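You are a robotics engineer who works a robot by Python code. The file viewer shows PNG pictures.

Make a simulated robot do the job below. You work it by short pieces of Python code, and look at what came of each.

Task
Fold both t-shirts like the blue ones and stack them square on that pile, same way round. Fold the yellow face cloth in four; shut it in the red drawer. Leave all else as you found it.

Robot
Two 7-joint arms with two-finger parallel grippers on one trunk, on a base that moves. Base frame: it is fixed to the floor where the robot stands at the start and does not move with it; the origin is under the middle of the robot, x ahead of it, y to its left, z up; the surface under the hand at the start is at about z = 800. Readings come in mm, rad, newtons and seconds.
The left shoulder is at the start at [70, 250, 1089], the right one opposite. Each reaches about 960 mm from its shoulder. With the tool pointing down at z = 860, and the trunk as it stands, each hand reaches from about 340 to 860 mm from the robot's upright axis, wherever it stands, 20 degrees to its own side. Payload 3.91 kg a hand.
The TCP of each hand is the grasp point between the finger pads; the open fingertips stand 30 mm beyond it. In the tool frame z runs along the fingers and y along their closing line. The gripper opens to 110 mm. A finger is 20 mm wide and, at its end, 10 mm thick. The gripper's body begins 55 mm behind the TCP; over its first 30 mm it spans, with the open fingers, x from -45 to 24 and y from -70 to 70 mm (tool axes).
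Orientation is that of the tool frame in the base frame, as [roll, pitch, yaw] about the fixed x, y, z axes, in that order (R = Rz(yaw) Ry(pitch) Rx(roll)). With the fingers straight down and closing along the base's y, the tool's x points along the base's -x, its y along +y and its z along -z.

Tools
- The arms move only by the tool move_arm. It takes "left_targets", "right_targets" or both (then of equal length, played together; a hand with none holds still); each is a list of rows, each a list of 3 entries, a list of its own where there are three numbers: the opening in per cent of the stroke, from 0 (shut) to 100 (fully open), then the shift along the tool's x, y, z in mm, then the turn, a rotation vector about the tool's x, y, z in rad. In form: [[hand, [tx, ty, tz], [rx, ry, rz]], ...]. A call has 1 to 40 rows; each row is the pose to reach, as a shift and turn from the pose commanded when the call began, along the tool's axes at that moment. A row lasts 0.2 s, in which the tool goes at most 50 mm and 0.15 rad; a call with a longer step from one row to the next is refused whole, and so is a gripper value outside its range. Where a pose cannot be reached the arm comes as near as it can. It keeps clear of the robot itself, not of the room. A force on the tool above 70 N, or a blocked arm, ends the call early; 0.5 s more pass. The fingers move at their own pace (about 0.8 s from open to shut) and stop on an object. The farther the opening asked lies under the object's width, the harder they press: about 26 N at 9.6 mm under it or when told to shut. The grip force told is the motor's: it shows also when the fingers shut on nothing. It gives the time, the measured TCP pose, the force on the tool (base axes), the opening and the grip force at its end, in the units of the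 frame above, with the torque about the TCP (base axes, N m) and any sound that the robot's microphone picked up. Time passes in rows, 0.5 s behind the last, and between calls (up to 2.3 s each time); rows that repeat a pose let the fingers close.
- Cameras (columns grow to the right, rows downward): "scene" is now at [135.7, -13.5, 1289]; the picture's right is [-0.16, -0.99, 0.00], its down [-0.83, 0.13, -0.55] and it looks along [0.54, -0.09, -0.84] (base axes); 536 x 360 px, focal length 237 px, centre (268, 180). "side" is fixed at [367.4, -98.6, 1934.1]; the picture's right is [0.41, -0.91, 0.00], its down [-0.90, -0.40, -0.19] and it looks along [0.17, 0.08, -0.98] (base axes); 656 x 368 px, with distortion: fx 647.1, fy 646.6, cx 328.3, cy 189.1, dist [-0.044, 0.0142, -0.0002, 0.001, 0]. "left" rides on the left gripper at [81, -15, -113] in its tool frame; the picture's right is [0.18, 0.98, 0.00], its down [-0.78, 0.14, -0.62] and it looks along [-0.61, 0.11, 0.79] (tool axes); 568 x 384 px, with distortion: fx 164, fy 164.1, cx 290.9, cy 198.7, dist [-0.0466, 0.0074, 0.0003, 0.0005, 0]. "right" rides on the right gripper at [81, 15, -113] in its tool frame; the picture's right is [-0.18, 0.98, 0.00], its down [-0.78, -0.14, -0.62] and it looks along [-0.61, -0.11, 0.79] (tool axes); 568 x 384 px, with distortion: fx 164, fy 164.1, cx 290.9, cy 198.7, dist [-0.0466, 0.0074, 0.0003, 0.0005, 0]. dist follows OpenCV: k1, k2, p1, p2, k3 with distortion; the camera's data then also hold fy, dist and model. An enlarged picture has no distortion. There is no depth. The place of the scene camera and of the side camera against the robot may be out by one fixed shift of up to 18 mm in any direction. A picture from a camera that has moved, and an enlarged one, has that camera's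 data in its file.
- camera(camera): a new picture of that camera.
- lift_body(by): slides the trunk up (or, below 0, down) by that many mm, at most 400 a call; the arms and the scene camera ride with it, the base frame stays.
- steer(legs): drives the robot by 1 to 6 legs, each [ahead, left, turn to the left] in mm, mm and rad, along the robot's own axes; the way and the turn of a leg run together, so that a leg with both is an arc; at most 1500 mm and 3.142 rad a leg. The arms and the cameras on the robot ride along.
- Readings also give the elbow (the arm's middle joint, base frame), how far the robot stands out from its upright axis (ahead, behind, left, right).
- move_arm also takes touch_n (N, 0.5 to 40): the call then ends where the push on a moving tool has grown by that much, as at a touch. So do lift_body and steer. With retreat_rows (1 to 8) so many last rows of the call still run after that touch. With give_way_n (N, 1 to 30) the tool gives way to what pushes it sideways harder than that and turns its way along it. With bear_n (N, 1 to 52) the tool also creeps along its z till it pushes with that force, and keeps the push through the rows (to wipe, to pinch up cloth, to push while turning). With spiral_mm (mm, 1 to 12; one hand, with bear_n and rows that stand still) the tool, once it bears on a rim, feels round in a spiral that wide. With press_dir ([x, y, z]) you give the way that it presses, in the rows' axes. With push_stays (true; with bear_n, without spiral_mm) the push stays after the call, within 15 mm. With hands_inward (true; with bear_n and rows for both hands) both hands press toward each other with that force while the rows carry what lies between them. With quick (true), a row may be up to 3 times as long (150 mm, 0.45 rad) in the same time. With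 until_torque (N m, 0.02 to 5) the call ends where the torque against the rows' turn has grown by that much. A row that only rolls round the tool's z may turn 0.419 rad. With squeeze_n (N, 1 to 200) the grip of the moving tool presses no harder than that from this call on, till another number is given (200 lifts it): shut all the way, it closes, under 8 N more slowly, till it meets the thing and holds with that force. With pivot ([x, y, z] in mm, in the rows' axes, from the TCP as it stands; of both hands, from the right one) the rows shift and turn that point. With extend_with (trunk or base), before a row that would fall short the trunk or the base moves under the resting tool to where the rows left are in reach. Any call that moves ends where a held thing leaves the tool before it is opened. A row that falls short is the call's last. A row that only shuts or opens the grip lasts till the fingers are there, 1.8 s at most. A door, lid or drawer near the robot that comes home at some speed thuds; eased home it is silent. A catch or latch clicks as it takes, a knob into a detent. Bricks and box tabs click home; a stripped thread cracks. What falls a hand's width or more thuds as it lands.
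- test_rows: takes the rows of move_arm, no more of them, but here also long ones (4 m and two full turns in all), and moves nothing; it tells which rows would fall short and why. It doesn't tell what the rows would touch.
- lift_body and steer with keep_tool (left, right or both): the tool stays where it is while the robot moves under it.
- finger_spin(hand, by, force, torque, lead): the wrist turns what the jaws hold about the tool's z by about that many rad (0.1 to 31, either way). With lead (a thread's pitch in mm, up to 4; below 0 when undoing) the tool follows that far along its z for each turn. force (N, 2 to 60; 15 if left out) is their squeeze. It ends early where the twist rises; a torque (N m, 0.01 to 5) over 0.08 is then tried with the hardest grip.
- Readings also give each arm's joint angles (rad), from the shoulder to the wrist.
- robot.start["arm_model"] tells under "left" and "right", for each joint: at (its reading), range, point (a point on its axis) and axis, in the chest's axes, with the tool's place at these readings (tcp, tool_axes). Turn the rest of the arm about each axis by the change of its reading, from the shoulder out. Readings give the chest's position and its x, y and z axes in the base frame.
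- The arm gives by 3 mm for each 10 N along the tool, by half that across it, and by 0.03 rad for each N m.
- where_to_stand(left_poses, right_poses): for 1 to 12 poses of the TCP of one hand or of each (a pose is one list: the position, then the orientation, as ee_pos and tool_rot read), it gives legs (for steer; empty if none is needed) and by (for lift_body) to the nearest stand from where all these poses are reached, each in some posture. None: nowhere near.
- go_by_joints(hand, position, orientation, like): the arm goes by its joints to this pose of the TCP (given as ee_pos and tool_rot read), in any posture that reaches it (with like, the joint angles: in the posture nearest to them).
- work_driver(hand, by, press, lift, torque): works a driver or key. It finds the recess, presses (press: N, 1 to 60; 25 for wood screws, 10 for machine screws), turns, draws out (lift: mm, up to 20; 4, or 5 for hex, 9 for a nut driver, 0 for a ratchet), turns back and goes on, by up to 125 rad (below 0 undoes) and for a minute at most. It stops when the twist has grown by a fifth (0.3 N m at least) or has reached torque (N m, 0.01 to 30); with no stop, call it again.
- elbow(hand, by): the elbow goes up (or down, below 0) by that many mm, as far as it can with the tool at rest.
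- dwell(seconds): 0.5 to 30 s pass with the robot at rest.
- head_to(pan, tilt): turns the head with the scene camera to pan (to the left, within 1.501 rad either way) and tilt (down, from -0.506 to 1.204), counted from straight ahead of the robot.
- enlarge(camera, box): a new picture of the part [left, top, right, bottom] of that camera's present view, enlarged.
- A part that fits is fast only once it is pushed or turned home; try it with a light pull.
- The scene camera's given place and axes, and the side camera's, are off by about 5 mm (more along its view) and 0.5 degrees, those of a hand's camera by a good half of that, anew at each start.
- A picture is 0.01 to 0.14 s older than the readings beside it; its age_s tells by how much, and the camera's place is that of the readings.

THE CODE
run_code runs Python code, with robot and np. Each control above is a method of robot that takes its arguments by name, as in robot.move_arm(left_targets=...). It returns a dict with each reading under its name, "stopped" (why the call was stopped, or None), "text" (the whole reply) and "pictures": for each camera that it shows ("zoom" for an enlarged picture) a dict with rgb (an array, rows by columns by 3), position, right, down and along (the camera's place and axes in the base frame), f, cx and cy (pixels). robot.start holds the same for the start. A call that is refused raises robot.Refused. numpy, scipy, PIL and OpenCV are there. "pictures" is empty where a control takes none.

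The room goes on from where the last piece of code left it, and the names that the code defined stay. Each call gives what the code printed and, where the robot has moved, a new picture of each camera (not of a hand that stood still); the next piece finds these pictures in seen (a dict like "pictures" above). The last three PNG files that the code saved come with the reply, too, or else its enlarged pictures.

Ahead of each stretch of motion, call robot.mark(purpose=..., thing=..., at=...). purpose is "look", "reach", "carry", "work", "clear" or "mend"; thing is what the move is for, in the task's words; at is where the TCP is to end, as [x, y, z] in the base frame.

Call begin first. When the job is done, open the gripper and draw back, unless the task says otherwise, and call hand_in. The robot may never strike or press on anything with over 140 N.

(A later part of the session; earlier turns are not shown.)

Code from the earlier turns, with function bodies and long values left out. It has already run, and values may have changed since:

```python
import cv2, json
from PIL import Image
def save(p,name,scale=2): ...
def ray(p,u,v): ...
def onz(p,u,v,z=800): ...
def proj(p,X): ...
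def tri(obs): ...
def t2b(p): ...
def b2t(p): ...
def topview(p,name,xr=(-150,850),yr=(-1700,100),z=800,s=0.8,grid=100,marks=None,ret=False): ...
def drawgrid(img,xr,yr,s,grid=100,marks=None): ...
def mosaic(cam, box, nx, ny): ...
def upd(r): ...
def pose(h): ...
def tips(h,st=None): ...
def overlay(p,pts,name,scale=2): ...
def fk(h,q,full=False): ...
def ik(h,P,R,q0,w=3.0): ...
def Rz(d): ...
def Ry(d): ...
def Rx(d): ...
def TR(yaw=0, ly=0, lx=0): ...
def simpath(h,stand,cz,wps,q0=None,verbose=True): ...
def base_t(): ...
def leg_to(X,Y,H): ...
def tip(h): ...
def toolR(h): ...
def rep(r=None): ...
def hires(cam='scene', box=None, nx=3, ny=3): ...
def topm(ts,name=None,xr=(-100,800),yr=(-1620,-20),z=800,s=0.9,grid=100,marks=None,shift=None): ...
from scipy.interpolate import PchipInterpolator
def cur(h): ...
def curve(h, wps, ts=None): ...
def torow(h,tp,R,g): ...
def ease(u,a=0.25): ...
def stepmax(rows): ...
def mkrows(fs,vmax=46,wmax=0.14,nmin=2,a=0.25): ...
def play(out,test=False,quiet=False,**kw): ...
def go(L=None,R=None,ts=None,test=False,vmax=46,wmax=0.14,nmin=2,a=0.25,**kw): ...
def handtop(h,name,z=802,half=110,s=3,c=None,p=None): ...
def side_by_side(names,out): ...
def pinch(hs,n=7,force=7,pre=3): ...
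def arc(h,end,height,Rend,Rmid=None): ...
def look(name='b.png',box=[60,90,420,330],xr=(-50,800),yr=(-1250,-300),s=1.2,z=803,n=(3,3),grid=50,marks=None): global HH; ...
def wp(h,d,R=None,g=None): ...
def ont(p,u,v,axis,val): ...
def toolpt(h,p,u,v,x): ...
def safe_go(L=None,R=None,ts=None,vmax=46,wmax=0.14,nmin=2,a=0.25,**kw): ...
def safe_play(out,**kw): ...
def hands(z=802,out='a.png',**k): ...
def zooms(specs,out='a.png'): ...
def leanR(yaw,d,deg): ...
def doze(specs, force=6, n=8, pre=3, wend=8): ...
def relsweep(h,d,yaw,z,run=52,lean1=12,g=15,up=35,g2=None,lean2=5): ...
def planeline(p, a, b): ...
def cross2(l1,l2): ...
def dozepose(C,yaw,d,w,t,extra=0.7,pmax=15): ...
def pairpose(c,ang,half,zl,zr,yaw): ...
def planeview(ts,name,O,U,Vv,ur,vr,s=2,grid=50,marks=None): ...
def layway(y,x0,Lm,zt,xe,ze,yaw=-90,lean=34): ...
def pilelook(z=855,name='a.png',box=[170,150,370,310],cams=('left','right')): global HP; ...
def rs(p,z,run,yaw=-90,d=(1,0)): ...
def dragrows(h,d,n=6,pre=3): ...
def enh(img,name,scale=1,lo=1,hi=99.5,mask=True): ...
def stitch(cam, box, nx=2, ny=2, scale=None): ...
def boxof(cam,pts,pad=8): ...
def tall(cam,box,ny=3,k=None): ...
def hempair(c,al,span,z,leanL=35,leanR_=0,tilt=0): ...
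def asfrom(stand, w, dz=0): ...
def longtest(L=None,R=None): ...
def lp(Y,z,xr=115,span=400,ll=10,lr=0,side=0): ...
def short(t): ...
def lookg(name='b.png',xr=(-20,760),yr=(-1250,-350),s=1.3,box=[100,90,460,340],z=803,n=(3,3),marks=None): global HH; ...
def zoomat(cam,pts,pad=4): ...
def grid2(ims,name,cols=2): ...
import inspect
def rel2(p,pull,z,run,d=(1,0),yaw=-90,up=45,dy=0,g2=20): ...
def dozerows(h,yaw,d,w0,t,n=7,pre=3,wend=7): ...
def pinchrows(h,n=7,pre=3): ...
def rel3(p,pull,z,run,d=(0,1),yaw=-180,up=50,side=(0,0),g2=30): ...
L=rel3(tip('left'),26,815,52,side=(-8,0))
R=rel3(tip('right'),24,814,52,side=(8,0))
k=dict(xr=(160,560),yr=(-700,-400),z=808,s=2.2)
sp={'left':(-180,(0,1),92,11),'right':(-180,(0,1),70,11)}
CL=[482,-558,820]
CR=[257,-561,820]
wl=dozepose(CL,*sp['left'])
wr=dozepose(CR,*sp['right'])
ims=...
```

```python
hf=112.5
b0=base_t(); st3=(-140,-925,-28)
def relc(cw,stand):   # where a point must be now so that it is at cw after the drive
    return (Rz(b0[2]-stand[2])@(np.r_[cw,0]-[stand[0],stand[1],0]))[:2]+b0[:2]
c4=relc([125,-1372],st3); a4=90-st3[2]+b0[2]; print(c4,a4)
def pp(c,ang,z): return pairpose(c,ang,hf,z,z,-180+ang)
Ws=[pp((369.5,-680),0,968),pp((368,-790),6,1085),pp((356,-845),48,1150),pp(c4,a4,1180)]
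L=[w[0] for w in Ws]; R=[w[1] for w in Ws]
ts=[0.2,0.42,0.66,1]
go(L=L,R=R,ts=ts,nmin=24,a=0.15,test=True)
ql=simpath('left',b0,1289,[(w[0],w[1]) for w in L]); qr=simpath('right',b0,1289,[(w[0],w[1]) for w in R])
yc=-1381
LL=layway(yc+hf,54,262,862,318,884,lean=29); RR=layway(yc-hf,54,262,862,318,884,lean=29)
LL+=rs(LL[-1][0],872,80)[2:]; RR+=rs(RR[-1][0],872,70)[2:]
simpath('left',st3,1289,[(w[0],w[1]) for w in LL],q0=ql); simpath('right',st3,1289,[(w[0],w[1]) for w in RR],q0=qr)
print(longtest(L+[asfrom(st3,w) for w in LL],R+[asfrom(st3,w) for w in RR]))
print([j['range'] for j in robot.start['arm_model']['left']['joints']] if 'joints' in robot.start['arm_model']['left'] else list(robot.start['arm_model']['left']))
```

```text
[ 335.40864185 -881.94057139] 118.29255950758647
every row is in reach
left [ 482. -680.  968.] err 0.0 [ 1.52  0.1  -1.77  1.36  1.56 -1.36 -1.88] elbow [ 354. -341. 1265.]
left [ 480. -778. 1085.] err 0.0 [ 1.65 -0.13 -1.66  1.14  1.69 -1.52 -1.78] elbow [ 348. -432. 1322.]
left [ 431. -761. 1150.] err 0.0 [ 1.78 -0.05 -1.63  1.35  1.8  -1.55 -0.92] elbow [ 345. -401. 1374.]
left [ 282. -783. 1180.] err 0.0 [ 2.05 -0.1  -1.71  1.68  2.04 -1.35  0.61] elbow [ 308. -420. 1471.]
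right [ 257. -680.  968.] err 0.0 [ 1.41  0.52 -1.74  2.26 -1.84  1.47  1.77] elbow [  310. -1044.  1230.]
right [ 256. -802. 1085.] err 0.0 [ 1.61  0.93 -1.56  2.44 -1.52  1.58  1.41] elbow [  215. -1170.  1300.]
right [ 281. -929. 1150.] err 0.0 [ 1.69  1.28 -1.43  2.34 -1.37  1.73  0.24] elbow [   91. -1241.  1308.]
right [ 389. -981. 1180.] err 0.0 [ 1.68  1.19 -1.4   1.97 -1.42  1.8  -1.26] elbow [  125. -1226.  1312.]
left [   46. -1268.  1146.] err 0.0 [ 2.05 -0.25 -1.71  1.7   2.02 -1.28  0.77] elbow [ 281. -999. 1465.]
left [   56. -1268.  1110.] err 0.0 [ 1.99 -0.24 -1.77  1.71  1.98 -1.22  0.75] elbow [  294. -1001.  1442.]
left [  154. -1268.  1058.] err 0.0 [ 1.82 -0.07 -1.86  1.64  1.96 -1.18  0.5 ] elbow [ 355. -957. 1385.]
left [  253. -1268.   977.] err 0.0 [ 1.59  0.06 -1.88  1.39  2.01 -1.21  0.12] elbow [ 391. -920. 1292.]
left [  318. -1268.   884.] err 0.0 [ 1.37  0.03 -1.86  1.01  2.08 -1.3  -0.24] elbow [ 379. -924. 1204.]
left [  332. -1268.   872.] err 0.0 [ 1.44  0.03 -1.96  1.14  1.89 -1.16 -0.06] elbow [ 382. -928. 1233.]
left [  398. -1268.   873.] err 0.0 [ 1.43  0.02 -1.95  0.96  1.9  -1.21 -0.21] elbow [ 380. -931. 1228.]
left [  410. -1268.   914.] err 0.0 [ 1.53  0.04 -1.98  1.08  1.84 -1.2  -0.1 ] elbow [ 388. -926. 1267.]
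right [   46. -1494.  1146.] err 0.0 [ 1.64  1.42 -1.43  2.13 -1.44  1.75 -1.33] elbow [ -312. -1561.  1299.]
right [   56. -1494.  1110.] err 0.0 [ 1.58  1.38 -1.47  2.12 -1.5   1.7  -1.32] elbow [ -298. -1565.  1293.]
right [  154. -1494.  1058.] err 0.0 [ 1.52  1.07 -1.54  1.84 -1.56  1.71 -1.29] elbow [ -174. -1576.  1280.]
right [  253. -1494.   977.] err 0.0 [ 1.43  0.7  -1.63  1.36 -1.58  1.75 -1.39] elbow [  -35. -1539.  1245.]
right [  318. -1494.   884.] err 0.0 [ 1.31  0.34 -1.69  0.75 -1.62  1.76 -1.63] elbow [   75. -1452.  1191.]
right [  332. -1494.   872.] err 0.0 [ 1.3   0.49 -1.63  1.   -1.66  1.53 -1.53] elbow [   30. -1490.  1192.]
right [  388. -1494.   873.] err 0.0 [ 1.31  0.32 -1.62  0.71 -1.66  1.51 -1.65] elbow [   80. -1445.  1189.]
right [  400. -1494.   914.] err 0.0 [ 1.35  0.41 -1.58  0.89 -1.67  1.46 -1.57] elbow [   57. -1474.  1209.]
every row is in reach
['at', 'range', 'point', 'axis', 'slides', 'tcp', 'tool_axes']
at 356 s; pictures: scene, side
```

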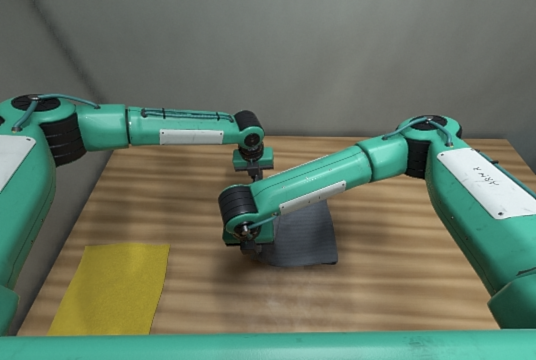

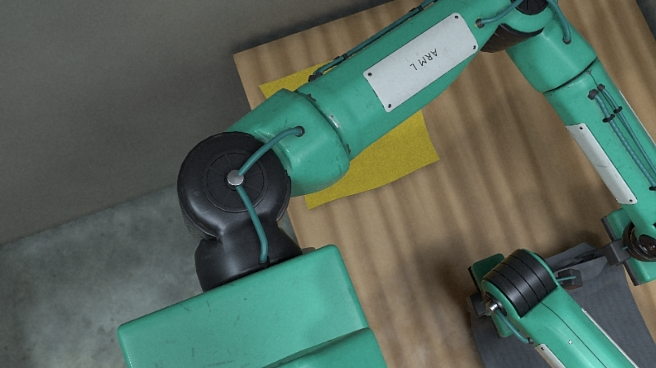

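```python
c0=(tip('left')+tip('right'))/2
K=np.array([[c0[0],c0[1],c0[2],0,6],[369.5,-680,968,0,2],[368,-790,1085,6,0],[356,-845,1150,48,0],[c4[0],c4[1],1180,a4,0]])
fk_=PchipInterpolator([0,0.2,0.42,0.66,1],K)
def pairf(i):
    def f(s):
        x,y,z,a,ln=fk_(s); w=pairpose((x,y),a,hf,z,z,-180+a)[i]
        return w[0],leanR(-180+a,(0,1),ln),0.
    return f
out=mkrows({'left':pairf(0),'right':pairf(1)},vmax=40,nmin=26,a=0.15); print(len(out['left']))
safe_play(out)
save(robot.enlarge(camera='scene',box=[200,40,536,330])['pictures']['zoom'],'a.png',1.6)
```

```text
32
["left joints allow a turn about the tool's z of: [3.665, -2.618]", "right joints allow a turn about the tool's z of: [4.189, -1.745]"]
left tip [ 282.7 -782.7 1179.8] z [ 0.  0. -1.] w 7.3 gf 6.9 F [ 0.4 -0.7 -0.1] q [ 1.97 -0.09 -1.61  1.72  1.95 -1.45  0.68] el [ 331. -416. 1442.]
right tip [ 388.9 -980.7 1179.9] z [ 0.01  0.01 -1.  ] w 8.0 gf 20.5 F [-0.4  0.5 -0.7] q [ 1.73  1.22 -1.44  2.01 -1.4   1.78 -1.24] el [  124. -1231.  1317.]
base [-1.097e+02 -6.140e+02  3.000e-01] chest z 1289.1 t 363.6
at 364 s; pictures: scene, right, left, side, a.png
```

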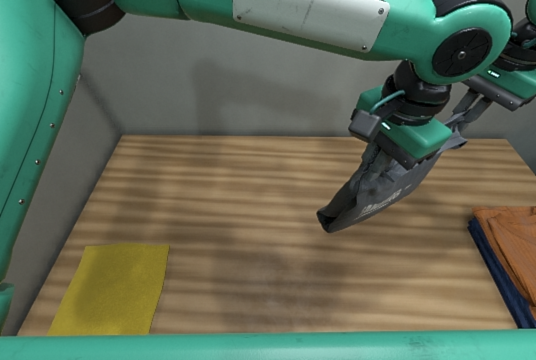

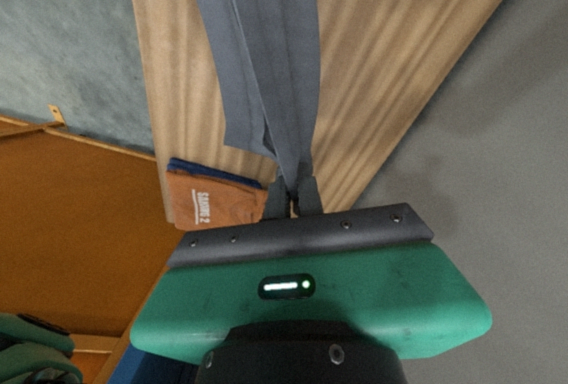

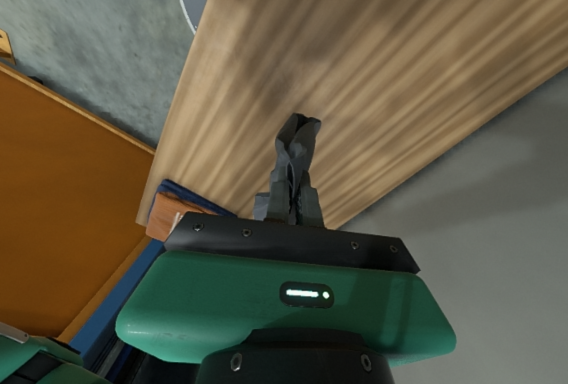

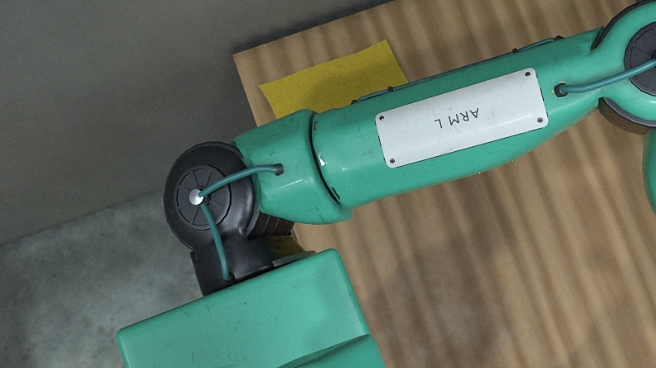

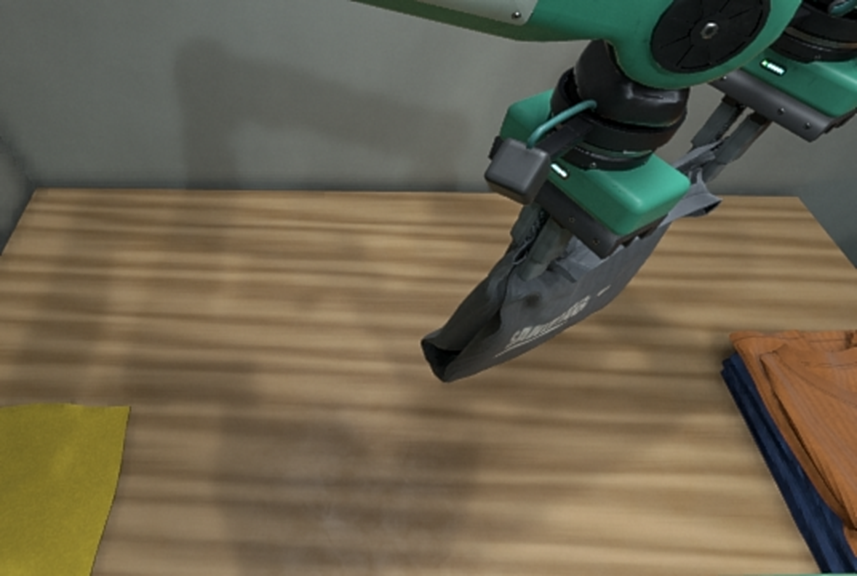

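```python
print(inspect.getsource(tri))
try: print(tri([(seen['scene'],(324,222)),(seen['left'],(306,118))]))
except Exception as e: print('tri',e)
r=robot.steer(legs=[leg_to(*st3)]); upd(r); print(r.get('stopped'))
r=robot.head_to(pan=-0.55,tilt=0.8); rep(r)
pilelook(z=855)
```

```text
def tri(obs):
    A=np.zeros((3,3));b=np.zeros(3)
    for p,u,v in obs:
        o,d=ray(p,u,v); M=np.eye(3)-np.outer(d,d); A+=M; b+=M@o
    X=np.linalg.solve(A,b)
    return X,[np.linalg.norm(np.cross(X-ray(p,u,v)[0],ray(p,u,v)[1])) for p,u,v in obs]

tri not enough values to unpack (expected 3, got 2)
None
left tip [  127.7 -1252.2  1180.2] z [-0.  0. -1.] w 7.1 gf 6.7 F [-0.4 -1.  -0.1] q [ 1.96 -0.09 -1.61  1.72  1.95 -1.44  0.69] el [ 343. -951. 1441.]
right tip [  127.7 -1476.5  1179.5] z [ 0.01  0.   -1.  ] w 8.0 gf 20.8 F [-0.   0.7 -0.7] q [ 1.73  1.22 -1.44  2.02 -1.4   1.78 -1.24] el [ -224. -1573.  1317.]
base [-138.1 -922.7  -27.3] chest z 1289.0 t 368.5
at 369 s; pictures: scene, right, left, side, a.png
```

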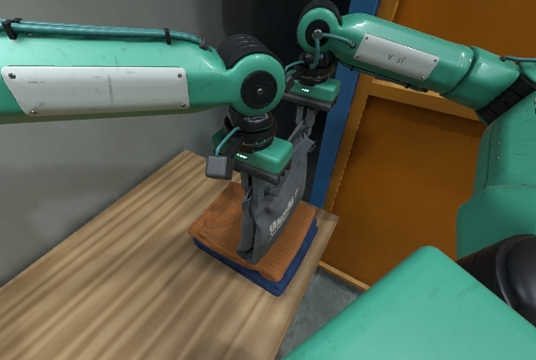

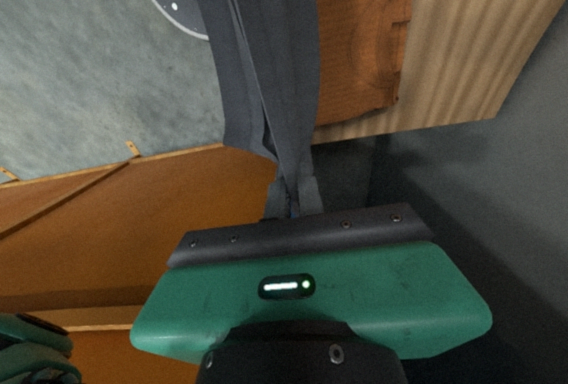

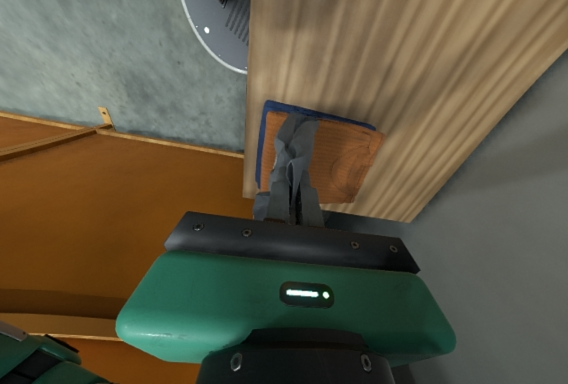

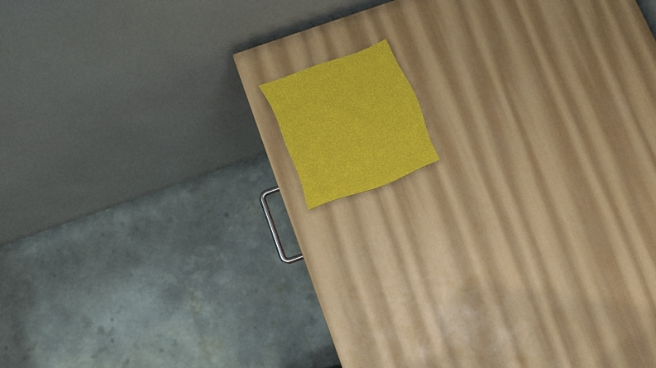

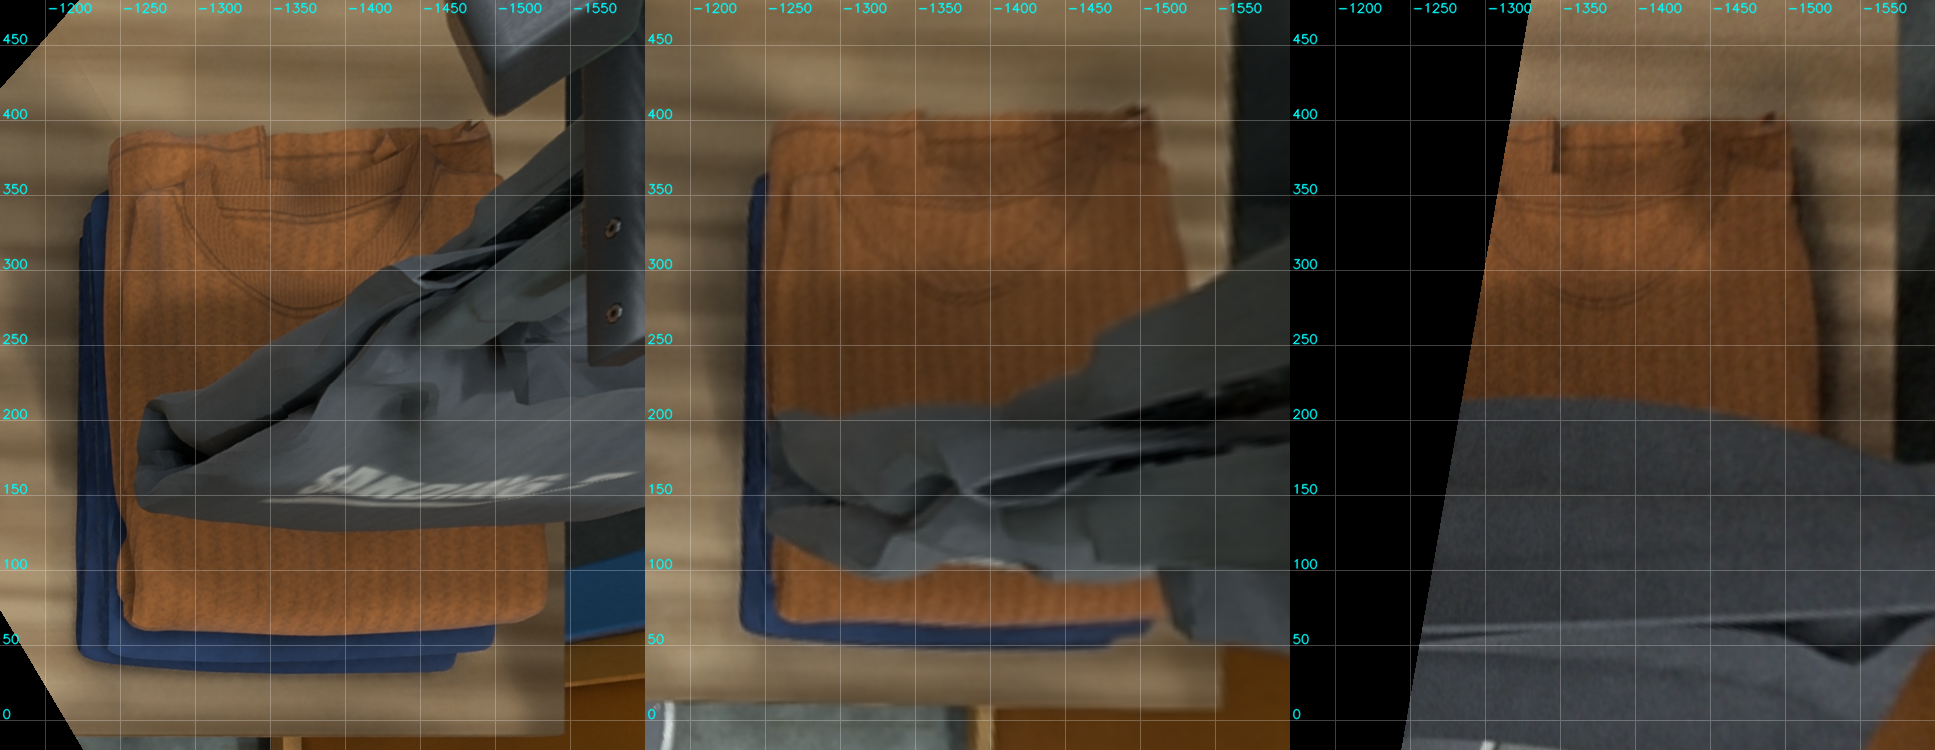

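```python
zs=robot.enlarge(camera='scene',box=[215,170,335,300])['pictures']['zoom']
zl=robot.enlarge(camera='left',box=[245,90,345,170])['pictures']['zoom']
print(zs['rgb'].shape,zl['rgb'].shape)
grid2([cv2.resize(enh(z['rgb'],None),None,fx=2,fy=2,interpolation=cv2.INTER_CUBIC) for z in(zs,zl)],'a.png',2)
# vertical plane under the hands, seen by the scene camera
planeview(hires('scene',[200,90,340,300],2,2),'c.png',[128,0,0],[0,1,0],[0,0,1],(-1560,-1180),(830,1220),s=2,grid=20)
```

```text
(360, 536, 3) (383, 568, 3)
at 369 s; pictures: c.png
```

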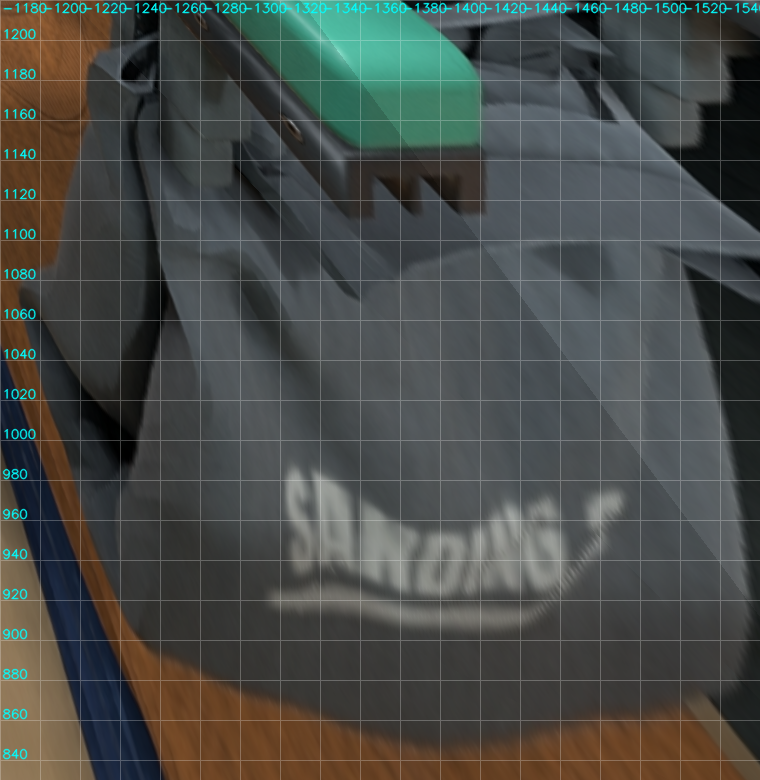

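View a.png

```text
The path a.png is not an absolute path, it should start with `/`. Maybe you meant /a.png?
```

```python
import os; print(os.getcwd())
grid2([cv2.resize(enh(z['rgb'],None),None,fx=1.6,fy=1.6,interpolation=cv2.INTER_CUBIC) for z in(zs,zl)],'d.png',2)
```

```text
/workdir/runs/start0
at 369 s; pictures: d.png
```

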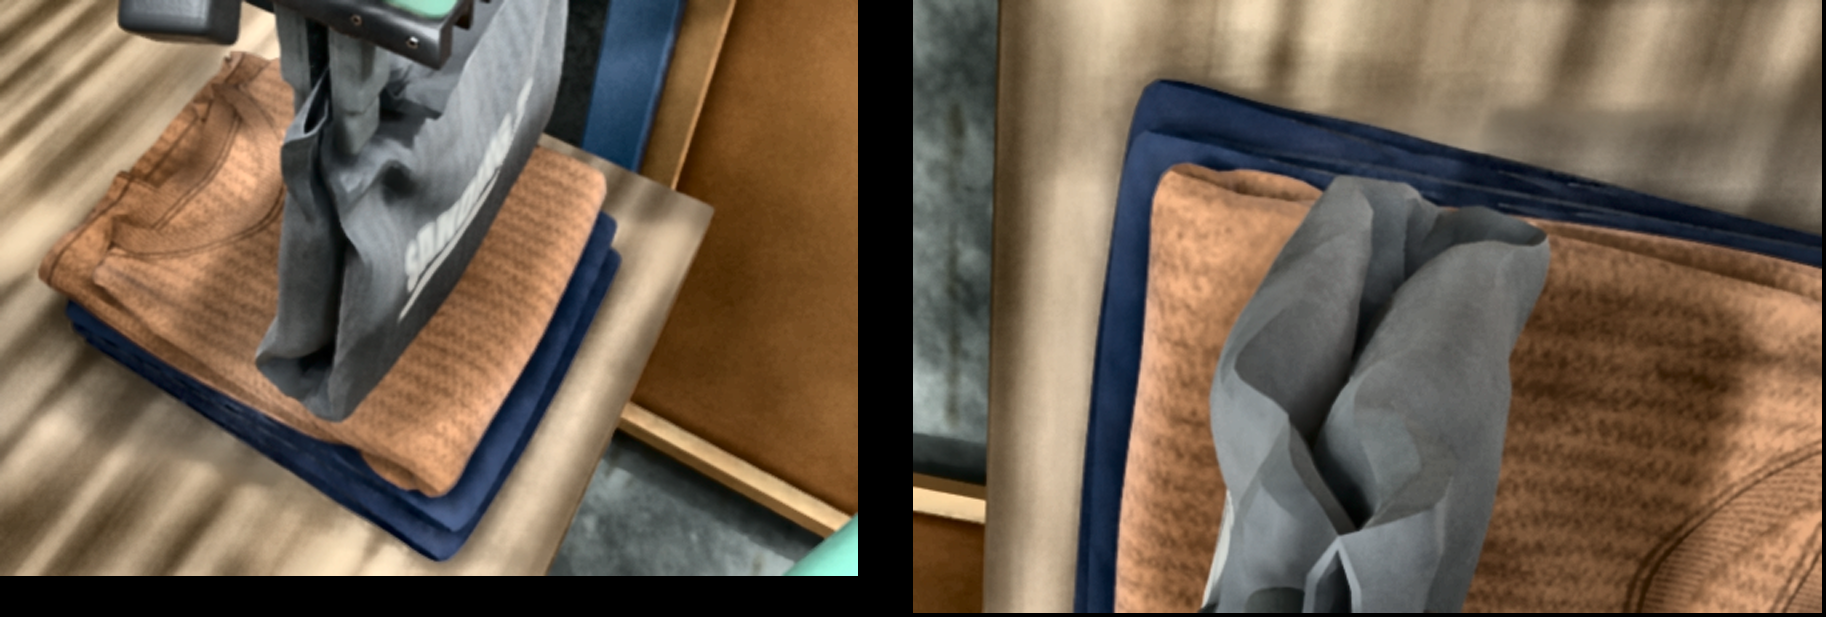

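```python
def T2(a,b):
    X,e=tri([(zs,a[0]/1.6,a[1]/1.6),(zl,(b[0]-913)/1.6,b[1]/1.6)]); print(b2t(X).round(1),np.round(e,1))
T2((257,360),(1548,238)); T2((343,420),(1337,177)); T2((432,497),(1172,166)); T2((455,530),(1143,131)); T2((440,561),(1158,80))
for z in (800,838,860):
    print(z,[b2t(onz(zl,(u-913)/1.6,v/1.6,z)).round() for u,v in[(1172,166),(1143,131),(1158,80)]])
for z in (905,920,935):
    print(z,[b2t(onz(zl,(u-913)/1.6,v/1.6,z)).round() for u,v in[(1548,238),(1337,177),(1420,192)]])
```

```text
[  189.3 -1245.9   920. ] [2.1 2.1]
[  123.7 -1240.7   921.4] [1.4 1.4]
[   70.1 -1259.2   839.9] [1.6 1.6]
[   54.1 -1258.    806.1] [0.9 0.9]
[   55.9 -1243.3   784.6] [0.6 0.6]
800 [array([   66., -1268.,   800.]), array([   54., -1258.,   800.]), array([   58., -1241.,   800.])]
838 [array([   69., -1261.,   838.]), array([   58., -1252.,   838.]), array([   62., -1236.,   838.])]
860 [array([   71., -1257.,   860.]), array([   60., -1248.,   860.]), array([   64., -1233.,   860.])]
905 [array([  194., -1247.,   905.]), array([  125., -1242.,   905.]), array([  151., -1242.,   905.])]
920 [array([  191., -1244.,   920.]), array([  125., -1240.,   920.]), array([  150., -1239.,   920.])]
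935 [array([  188., -1242.,   935.]), array([  124., -1237.,   935.]), array([  148., -1237.,   935.])]
at 369 s; pictures: none, as the robot has not moved
```

```python
yc=-1382
K=np.array([[127.7,-1364.3,1180,0],[62,-1380,1150,0],[38,yc,1122,0],[48,yc,1098,1],[122,yc,1070,7],[202,yc,1008,15],[266,yc,944,23],[308,yc,888,29]])
tt=[0,0.16,0.28,0.38,0.54,0.71,0.86,1]
fk_=PchipInterpolator(tt,K)
def lf(sg):
    def f(s):
        x,y,z,ln=fk_(s); return np.array([x,y+sg*hf,z]),TR(-90,ln),0.
    return f
out=mkrows({'left':lf(1),'right':lf(-1)},vmax=30,nmin=28,a=0.12); print(len(out['left']))
robot.mark(purpose='carry',thing='folded grey t-shirt onto the pile',at=t2b([322,-1270,914]).tolist())
safe_play(out)
pilelook(z=870)
save(robot.enlarge(camera='scene',box=[170,150,370,310])['pictures']['zoom'],'c.png',1.7)
```

```text
28
["left joints allow a turn about the tool's z of: [2.793, -3.491]", "right joints allow a turn about the tool's z of: [4.538, -1.396]"]
left tip [  308.7 -1269.4   887.7] z [-0.48 -0.   -0.88] w 7.3 gf 6.7 F [-0.2 -0.2  1.2] q [ 1.34  0.05 -1.78  1.09  1.99 -1.31 -0.15] el [ 388. -912. 1195.]
right tip [  307.8 -1494.6   887.8] z [-0.48 -0.   -0.88] w 8.0 gf 20.2 F [-0.9  0.4 -0.6] q [ 1.34  0.44 -1.71  0.92 -1.6   1.75 -1.56] el [   58. -1478.  1201.]
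base [-138.1 -922.7  -27.3] chest z 1288.5 t 375.1
at 377 s; pictures: scene, right, left, side, a.png, c.png
```

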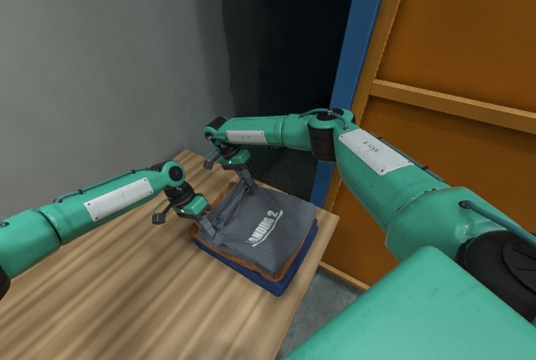

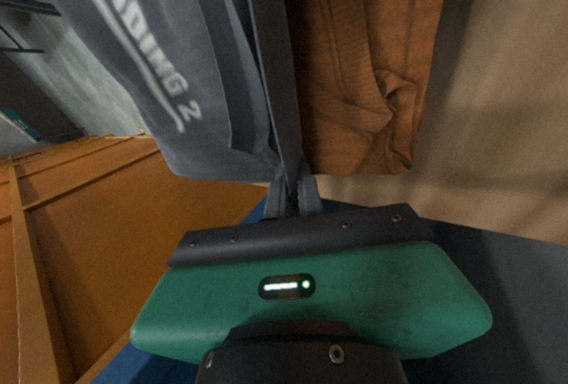

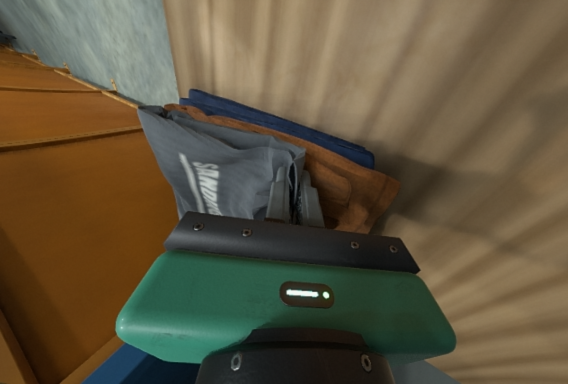

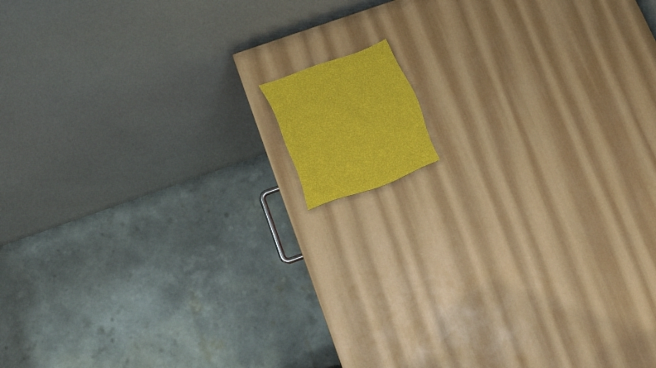

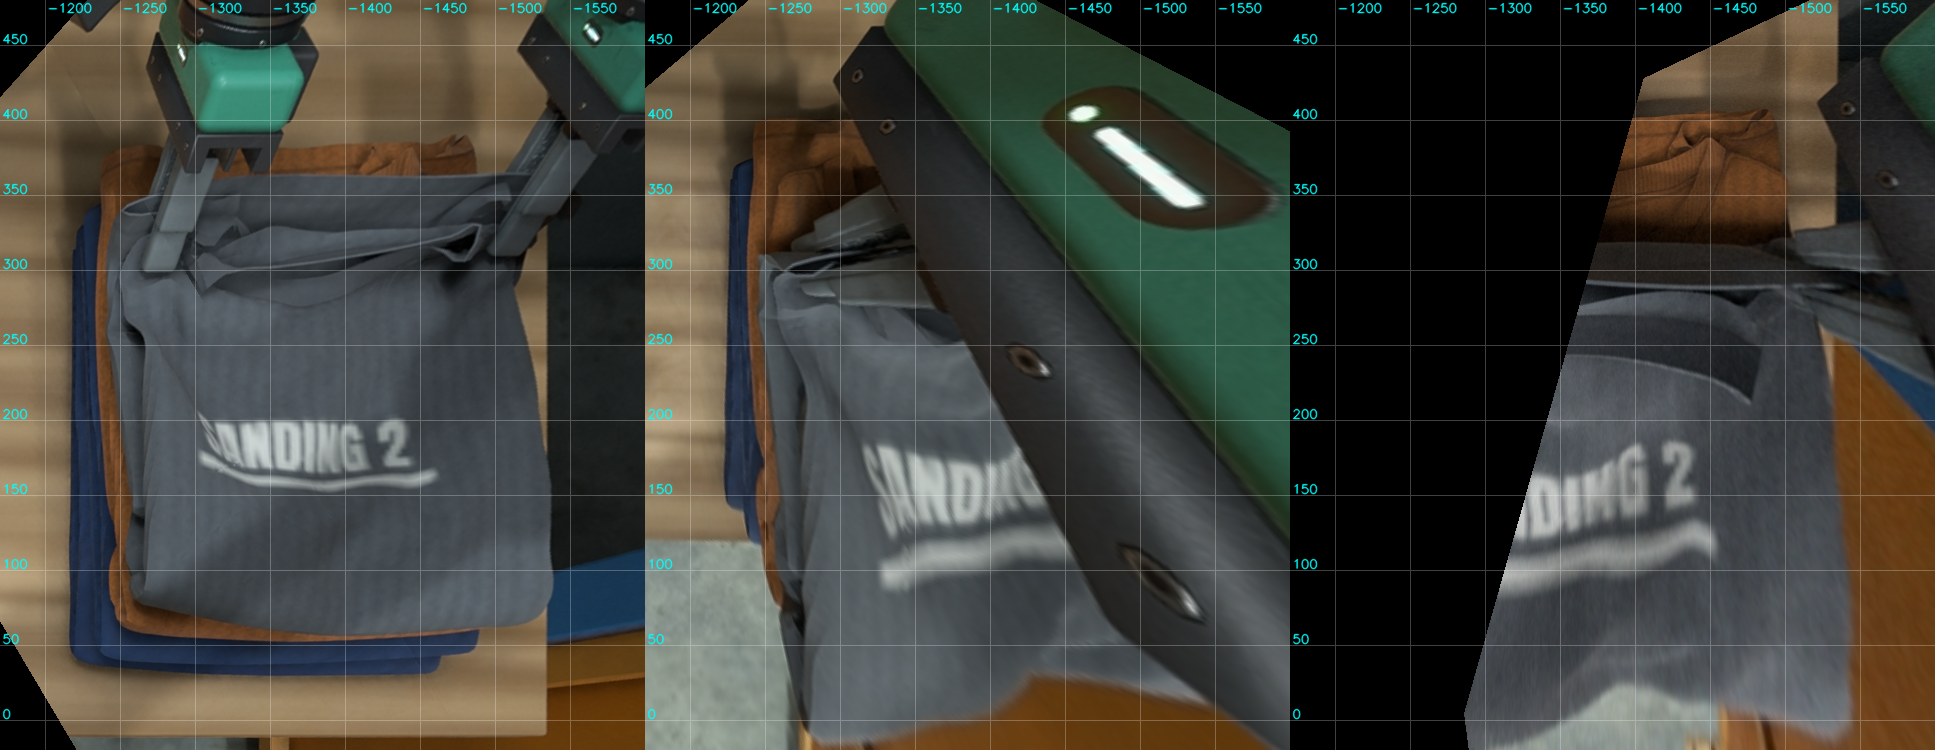

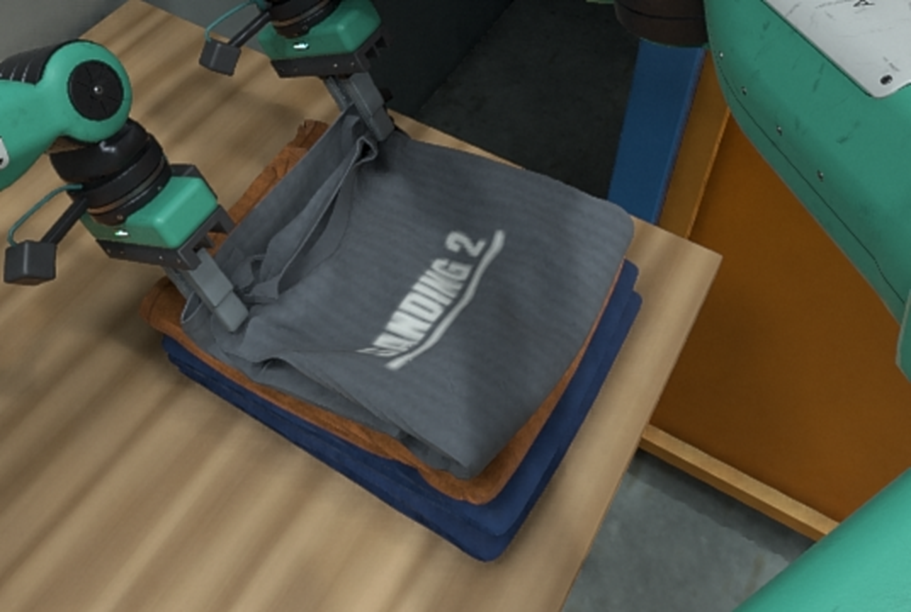

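```python
pl=tip('left'); pr=tip('right')
def rs2(p,z,run,g=19):
    P=lambda a,zz: np.array([p[0]+a,p[1],zz])
    return [(P(0,z+3),leanR(-90,(1,0),29),0),(P(3,z+1),leanR(-90,(1,0),23),g),(P(13,z),leanR(-90,(1,0),14),g),(P(run*0.6,z-1),leanR(-90,(1,0),12),g),(P(run,z-3),leanR(-90,(1,0),12),g),(P(run+14,z+50),leanR(-90,(1,0),5),g)]
L=rs2(pl,868,88); R=rs2(pr,868,76)
robot.mark(purpose='clear',thing='grey t-shirt on the pile',at=t2b([412,-1270,948]).tolist())
safe_go(L=L,R=R,ts=[0.12,0.28,0.4,0.6,0.8,1],nmin=18,a=0.1)
pilelook(z=868)
save(robot.enlarge(camera='scene',box=[170,150,370,310])['pictures']['zoom'],'c.png',1.7)
```

```text
["left joints allow a turn about the tool's z of: [2.793, -3.142]", "right joints allow a turn about the tool's z of: [4.538, -1.396]"]
left tip [  410.4 -1270.    917.6] z [-0.09  0.   -1.  ] w 19.3 gf 0.2 F [-0.2 -0.1  1. ] q [ 1.51  0.05 -1.9   1.12  1.75 -1.25 -0.05] el [ 398. -917. 1258.]
right tip [  397.  -1495.3   918.1] z [-0.1 -0.  -1. ] w 19.3 gf 0.1 F [-0.   0.1 -0.2] q [ 1.39  0.47 -1.64  0.99 -1.63  1.45 -1.52] el [   52. -1487.  1221.]
base [-138.1 -922.7  -27.3] chest z 1288.8 t 381.4
at 382 s; pictures: scene, right, left, side, a.png, c.png
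```

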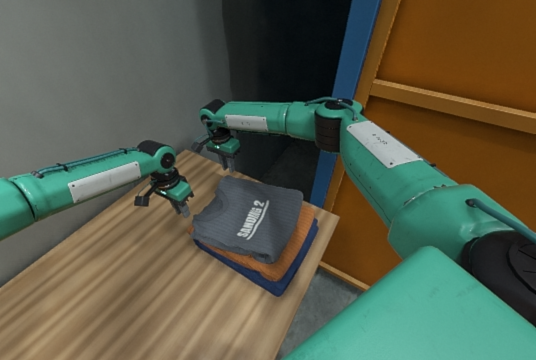

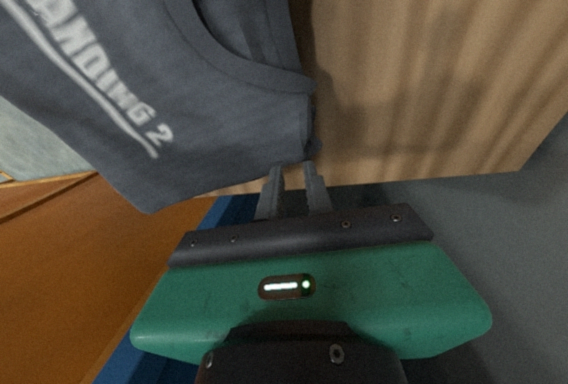

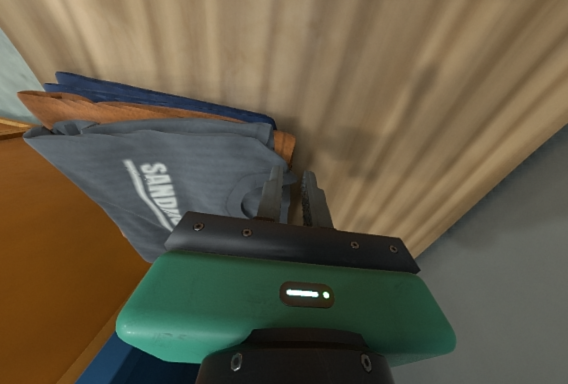

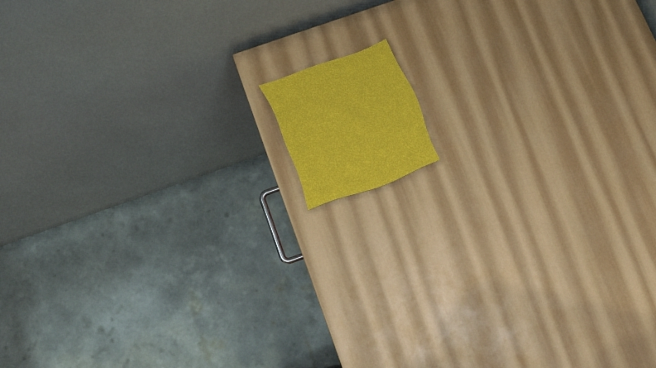

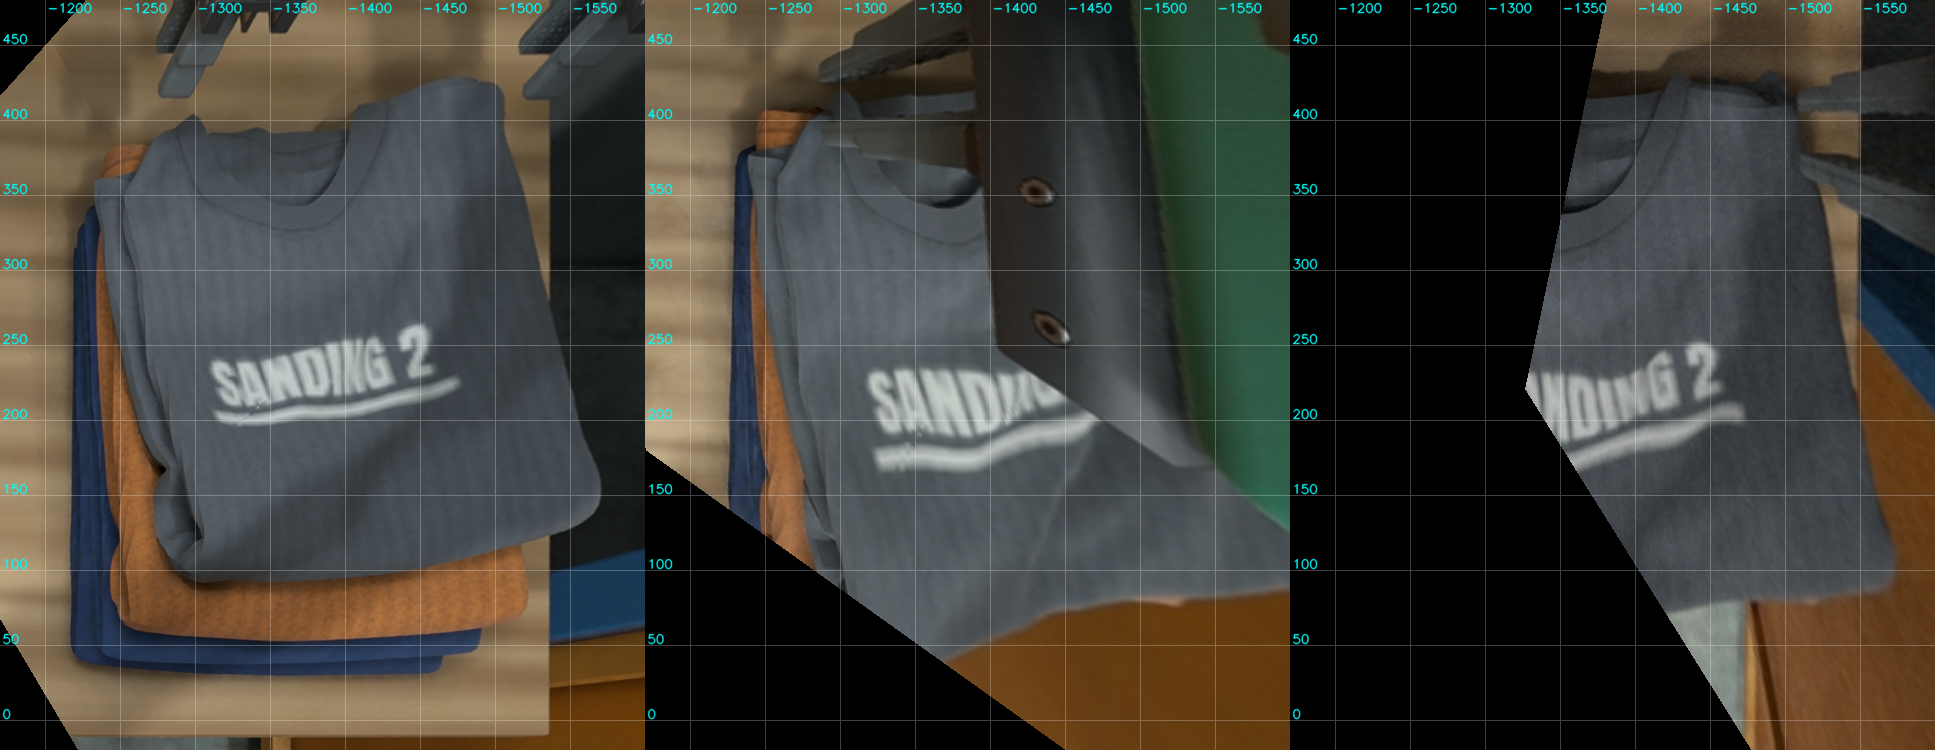

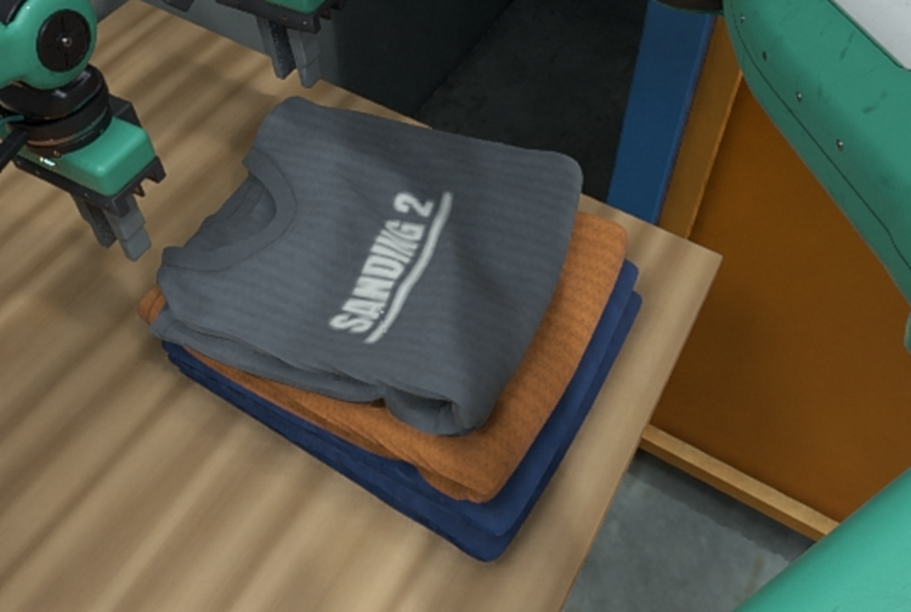

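```python
ims=[enh(robot.enlarge(camera=c,box=b)['pictures']['zoom']['rgb'],None) for c,b in[('right',[190,30,370,200]),('scene',[195,165,265,215]),('left',[10,60,200,190]),('scene',[235,180,330,290])]]
grid2([cv2.resize(x,None,fx=1.5,fy=1.5,interpolation=cv2.INTER_CUBIC) for x in ims],'d.png',2)
```

```text
at 382 s; pictures: d.png
```

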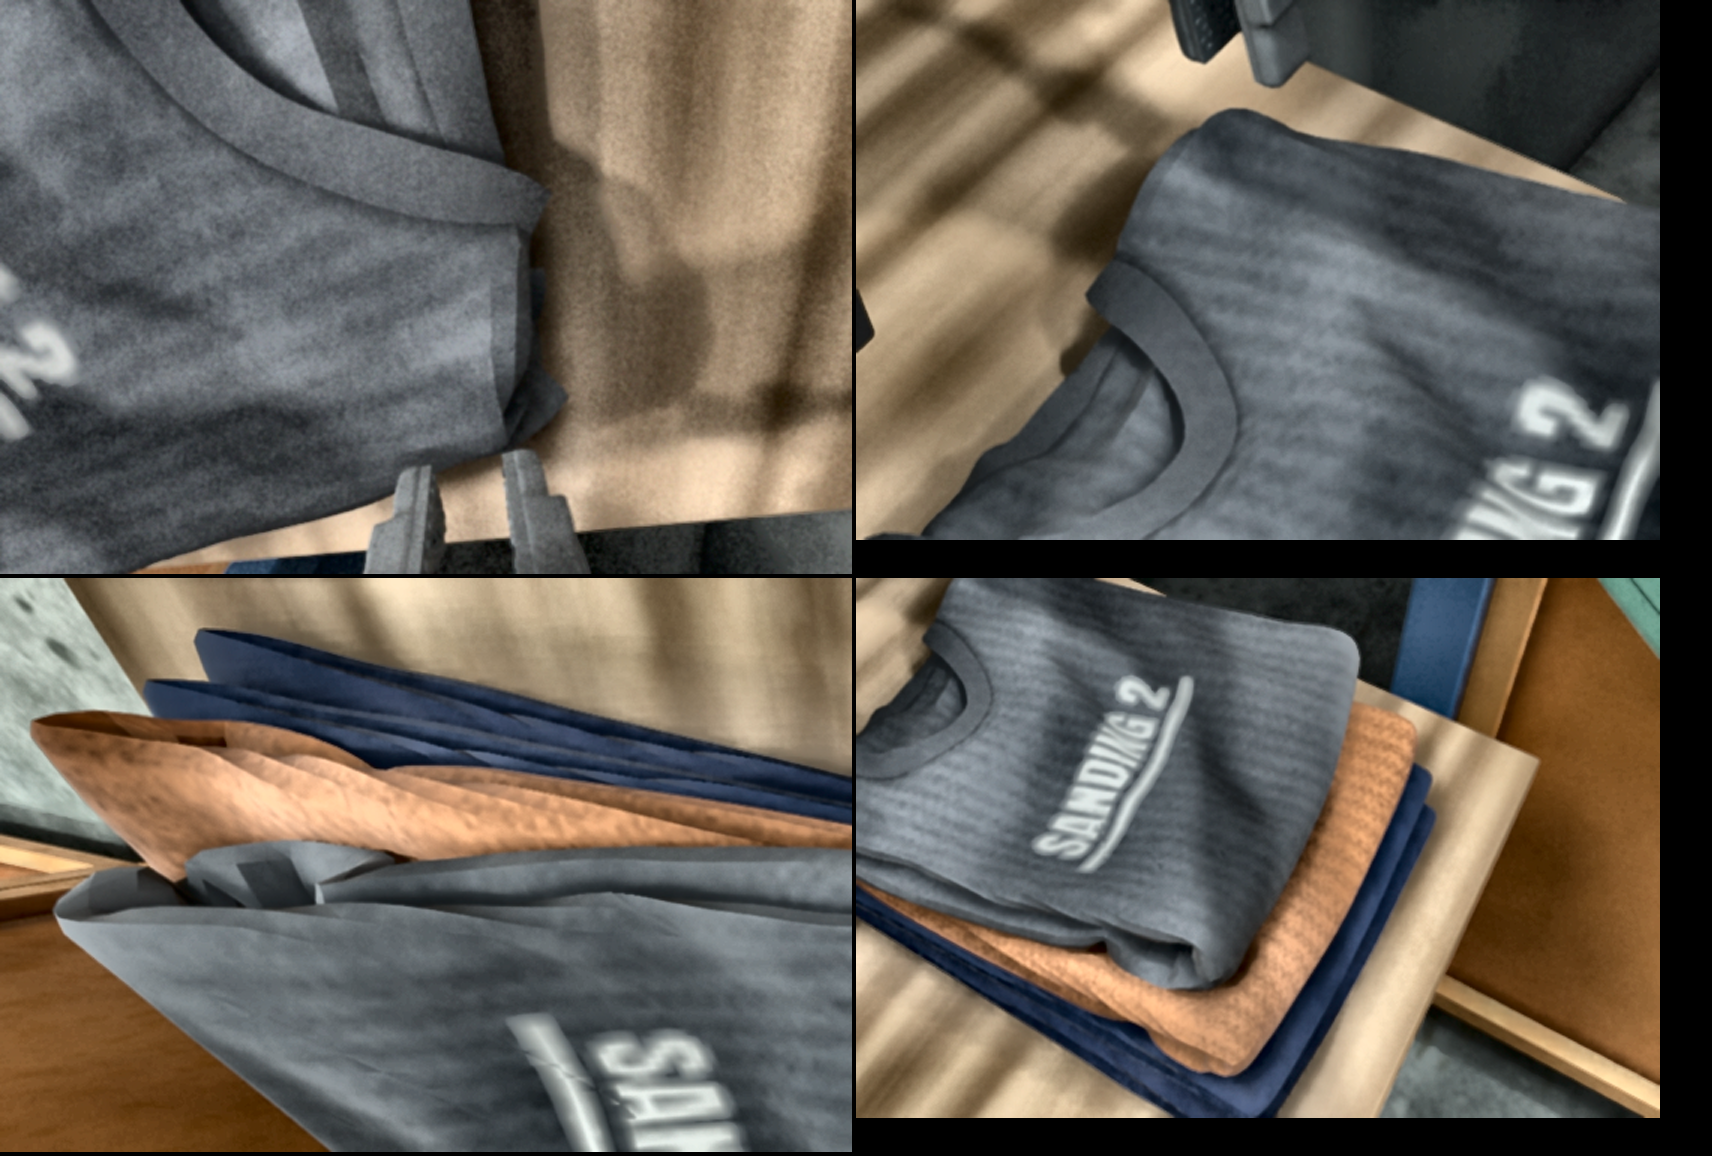

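```python
L=[([330,-1280,955],TR(-90),30),([200,-1295,962],TR(-90),48),([108,-1303,942],TR(-90),52)]
R=[([330,-1497,955],TR(-90),30),([215,-1503,962],TR(-90),48),([138,-1508,942],TR(-90),52)]
robot.mark(purpose='mend',thing='grey t-shirt on the pile',at=t2b([108,-1303,972]).tolist())
prev={k:v for k,v in seen.items()}
safe_go(L=L,R=R,ts=[0.28,0.68,1],nmin=10,a=0.22)
Z={c:robot.enlarge(camera=c,box=b)['pictures']['zoom'] for c,b in[('left',[190,60,400,220]),('right',[180,40,420,220]),('scene',[225,160,345,300])]}
grid2([cv2.resize(enh(Z[c]['rgb'],None),None,fx=1.5,fy=1.5,interpolation=cv2.INTER_CUBIC) for c in Z],'d.png',2)
pilelook(z=885)
```

```text
["left joints allow a turn about the tool's z of: [3.665, -2.269]", "right joints allow a turn about the tool's z of: [4.363, -1.571]"]
left tip [  108.5 -1302.2   942.8] z [ 0.  0. -1.] w 57.1 gf 0.1 F [ 0.1 -0.4  0.6] q [ 1.61 -0.29 -1.93  1.53  1.62 -1.2   0.72] el [  318. -1024.  1297.]
right tip [  137.9 -1508.6   940.8] z [ 0.  0. -1.] w 57.3 gf 0.1 F [0.1 0.1 0. ] q [ 1.35  1.2  -1.64  1.9  -1.74  1.34 -1.33] el [ -218. -1573.  1252.]
base [-138.1 -922.7  -27.3] chest z 1289.2 t 384.1
at 384 s; pictures: scene, right, left, side, d.png, a.png
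```

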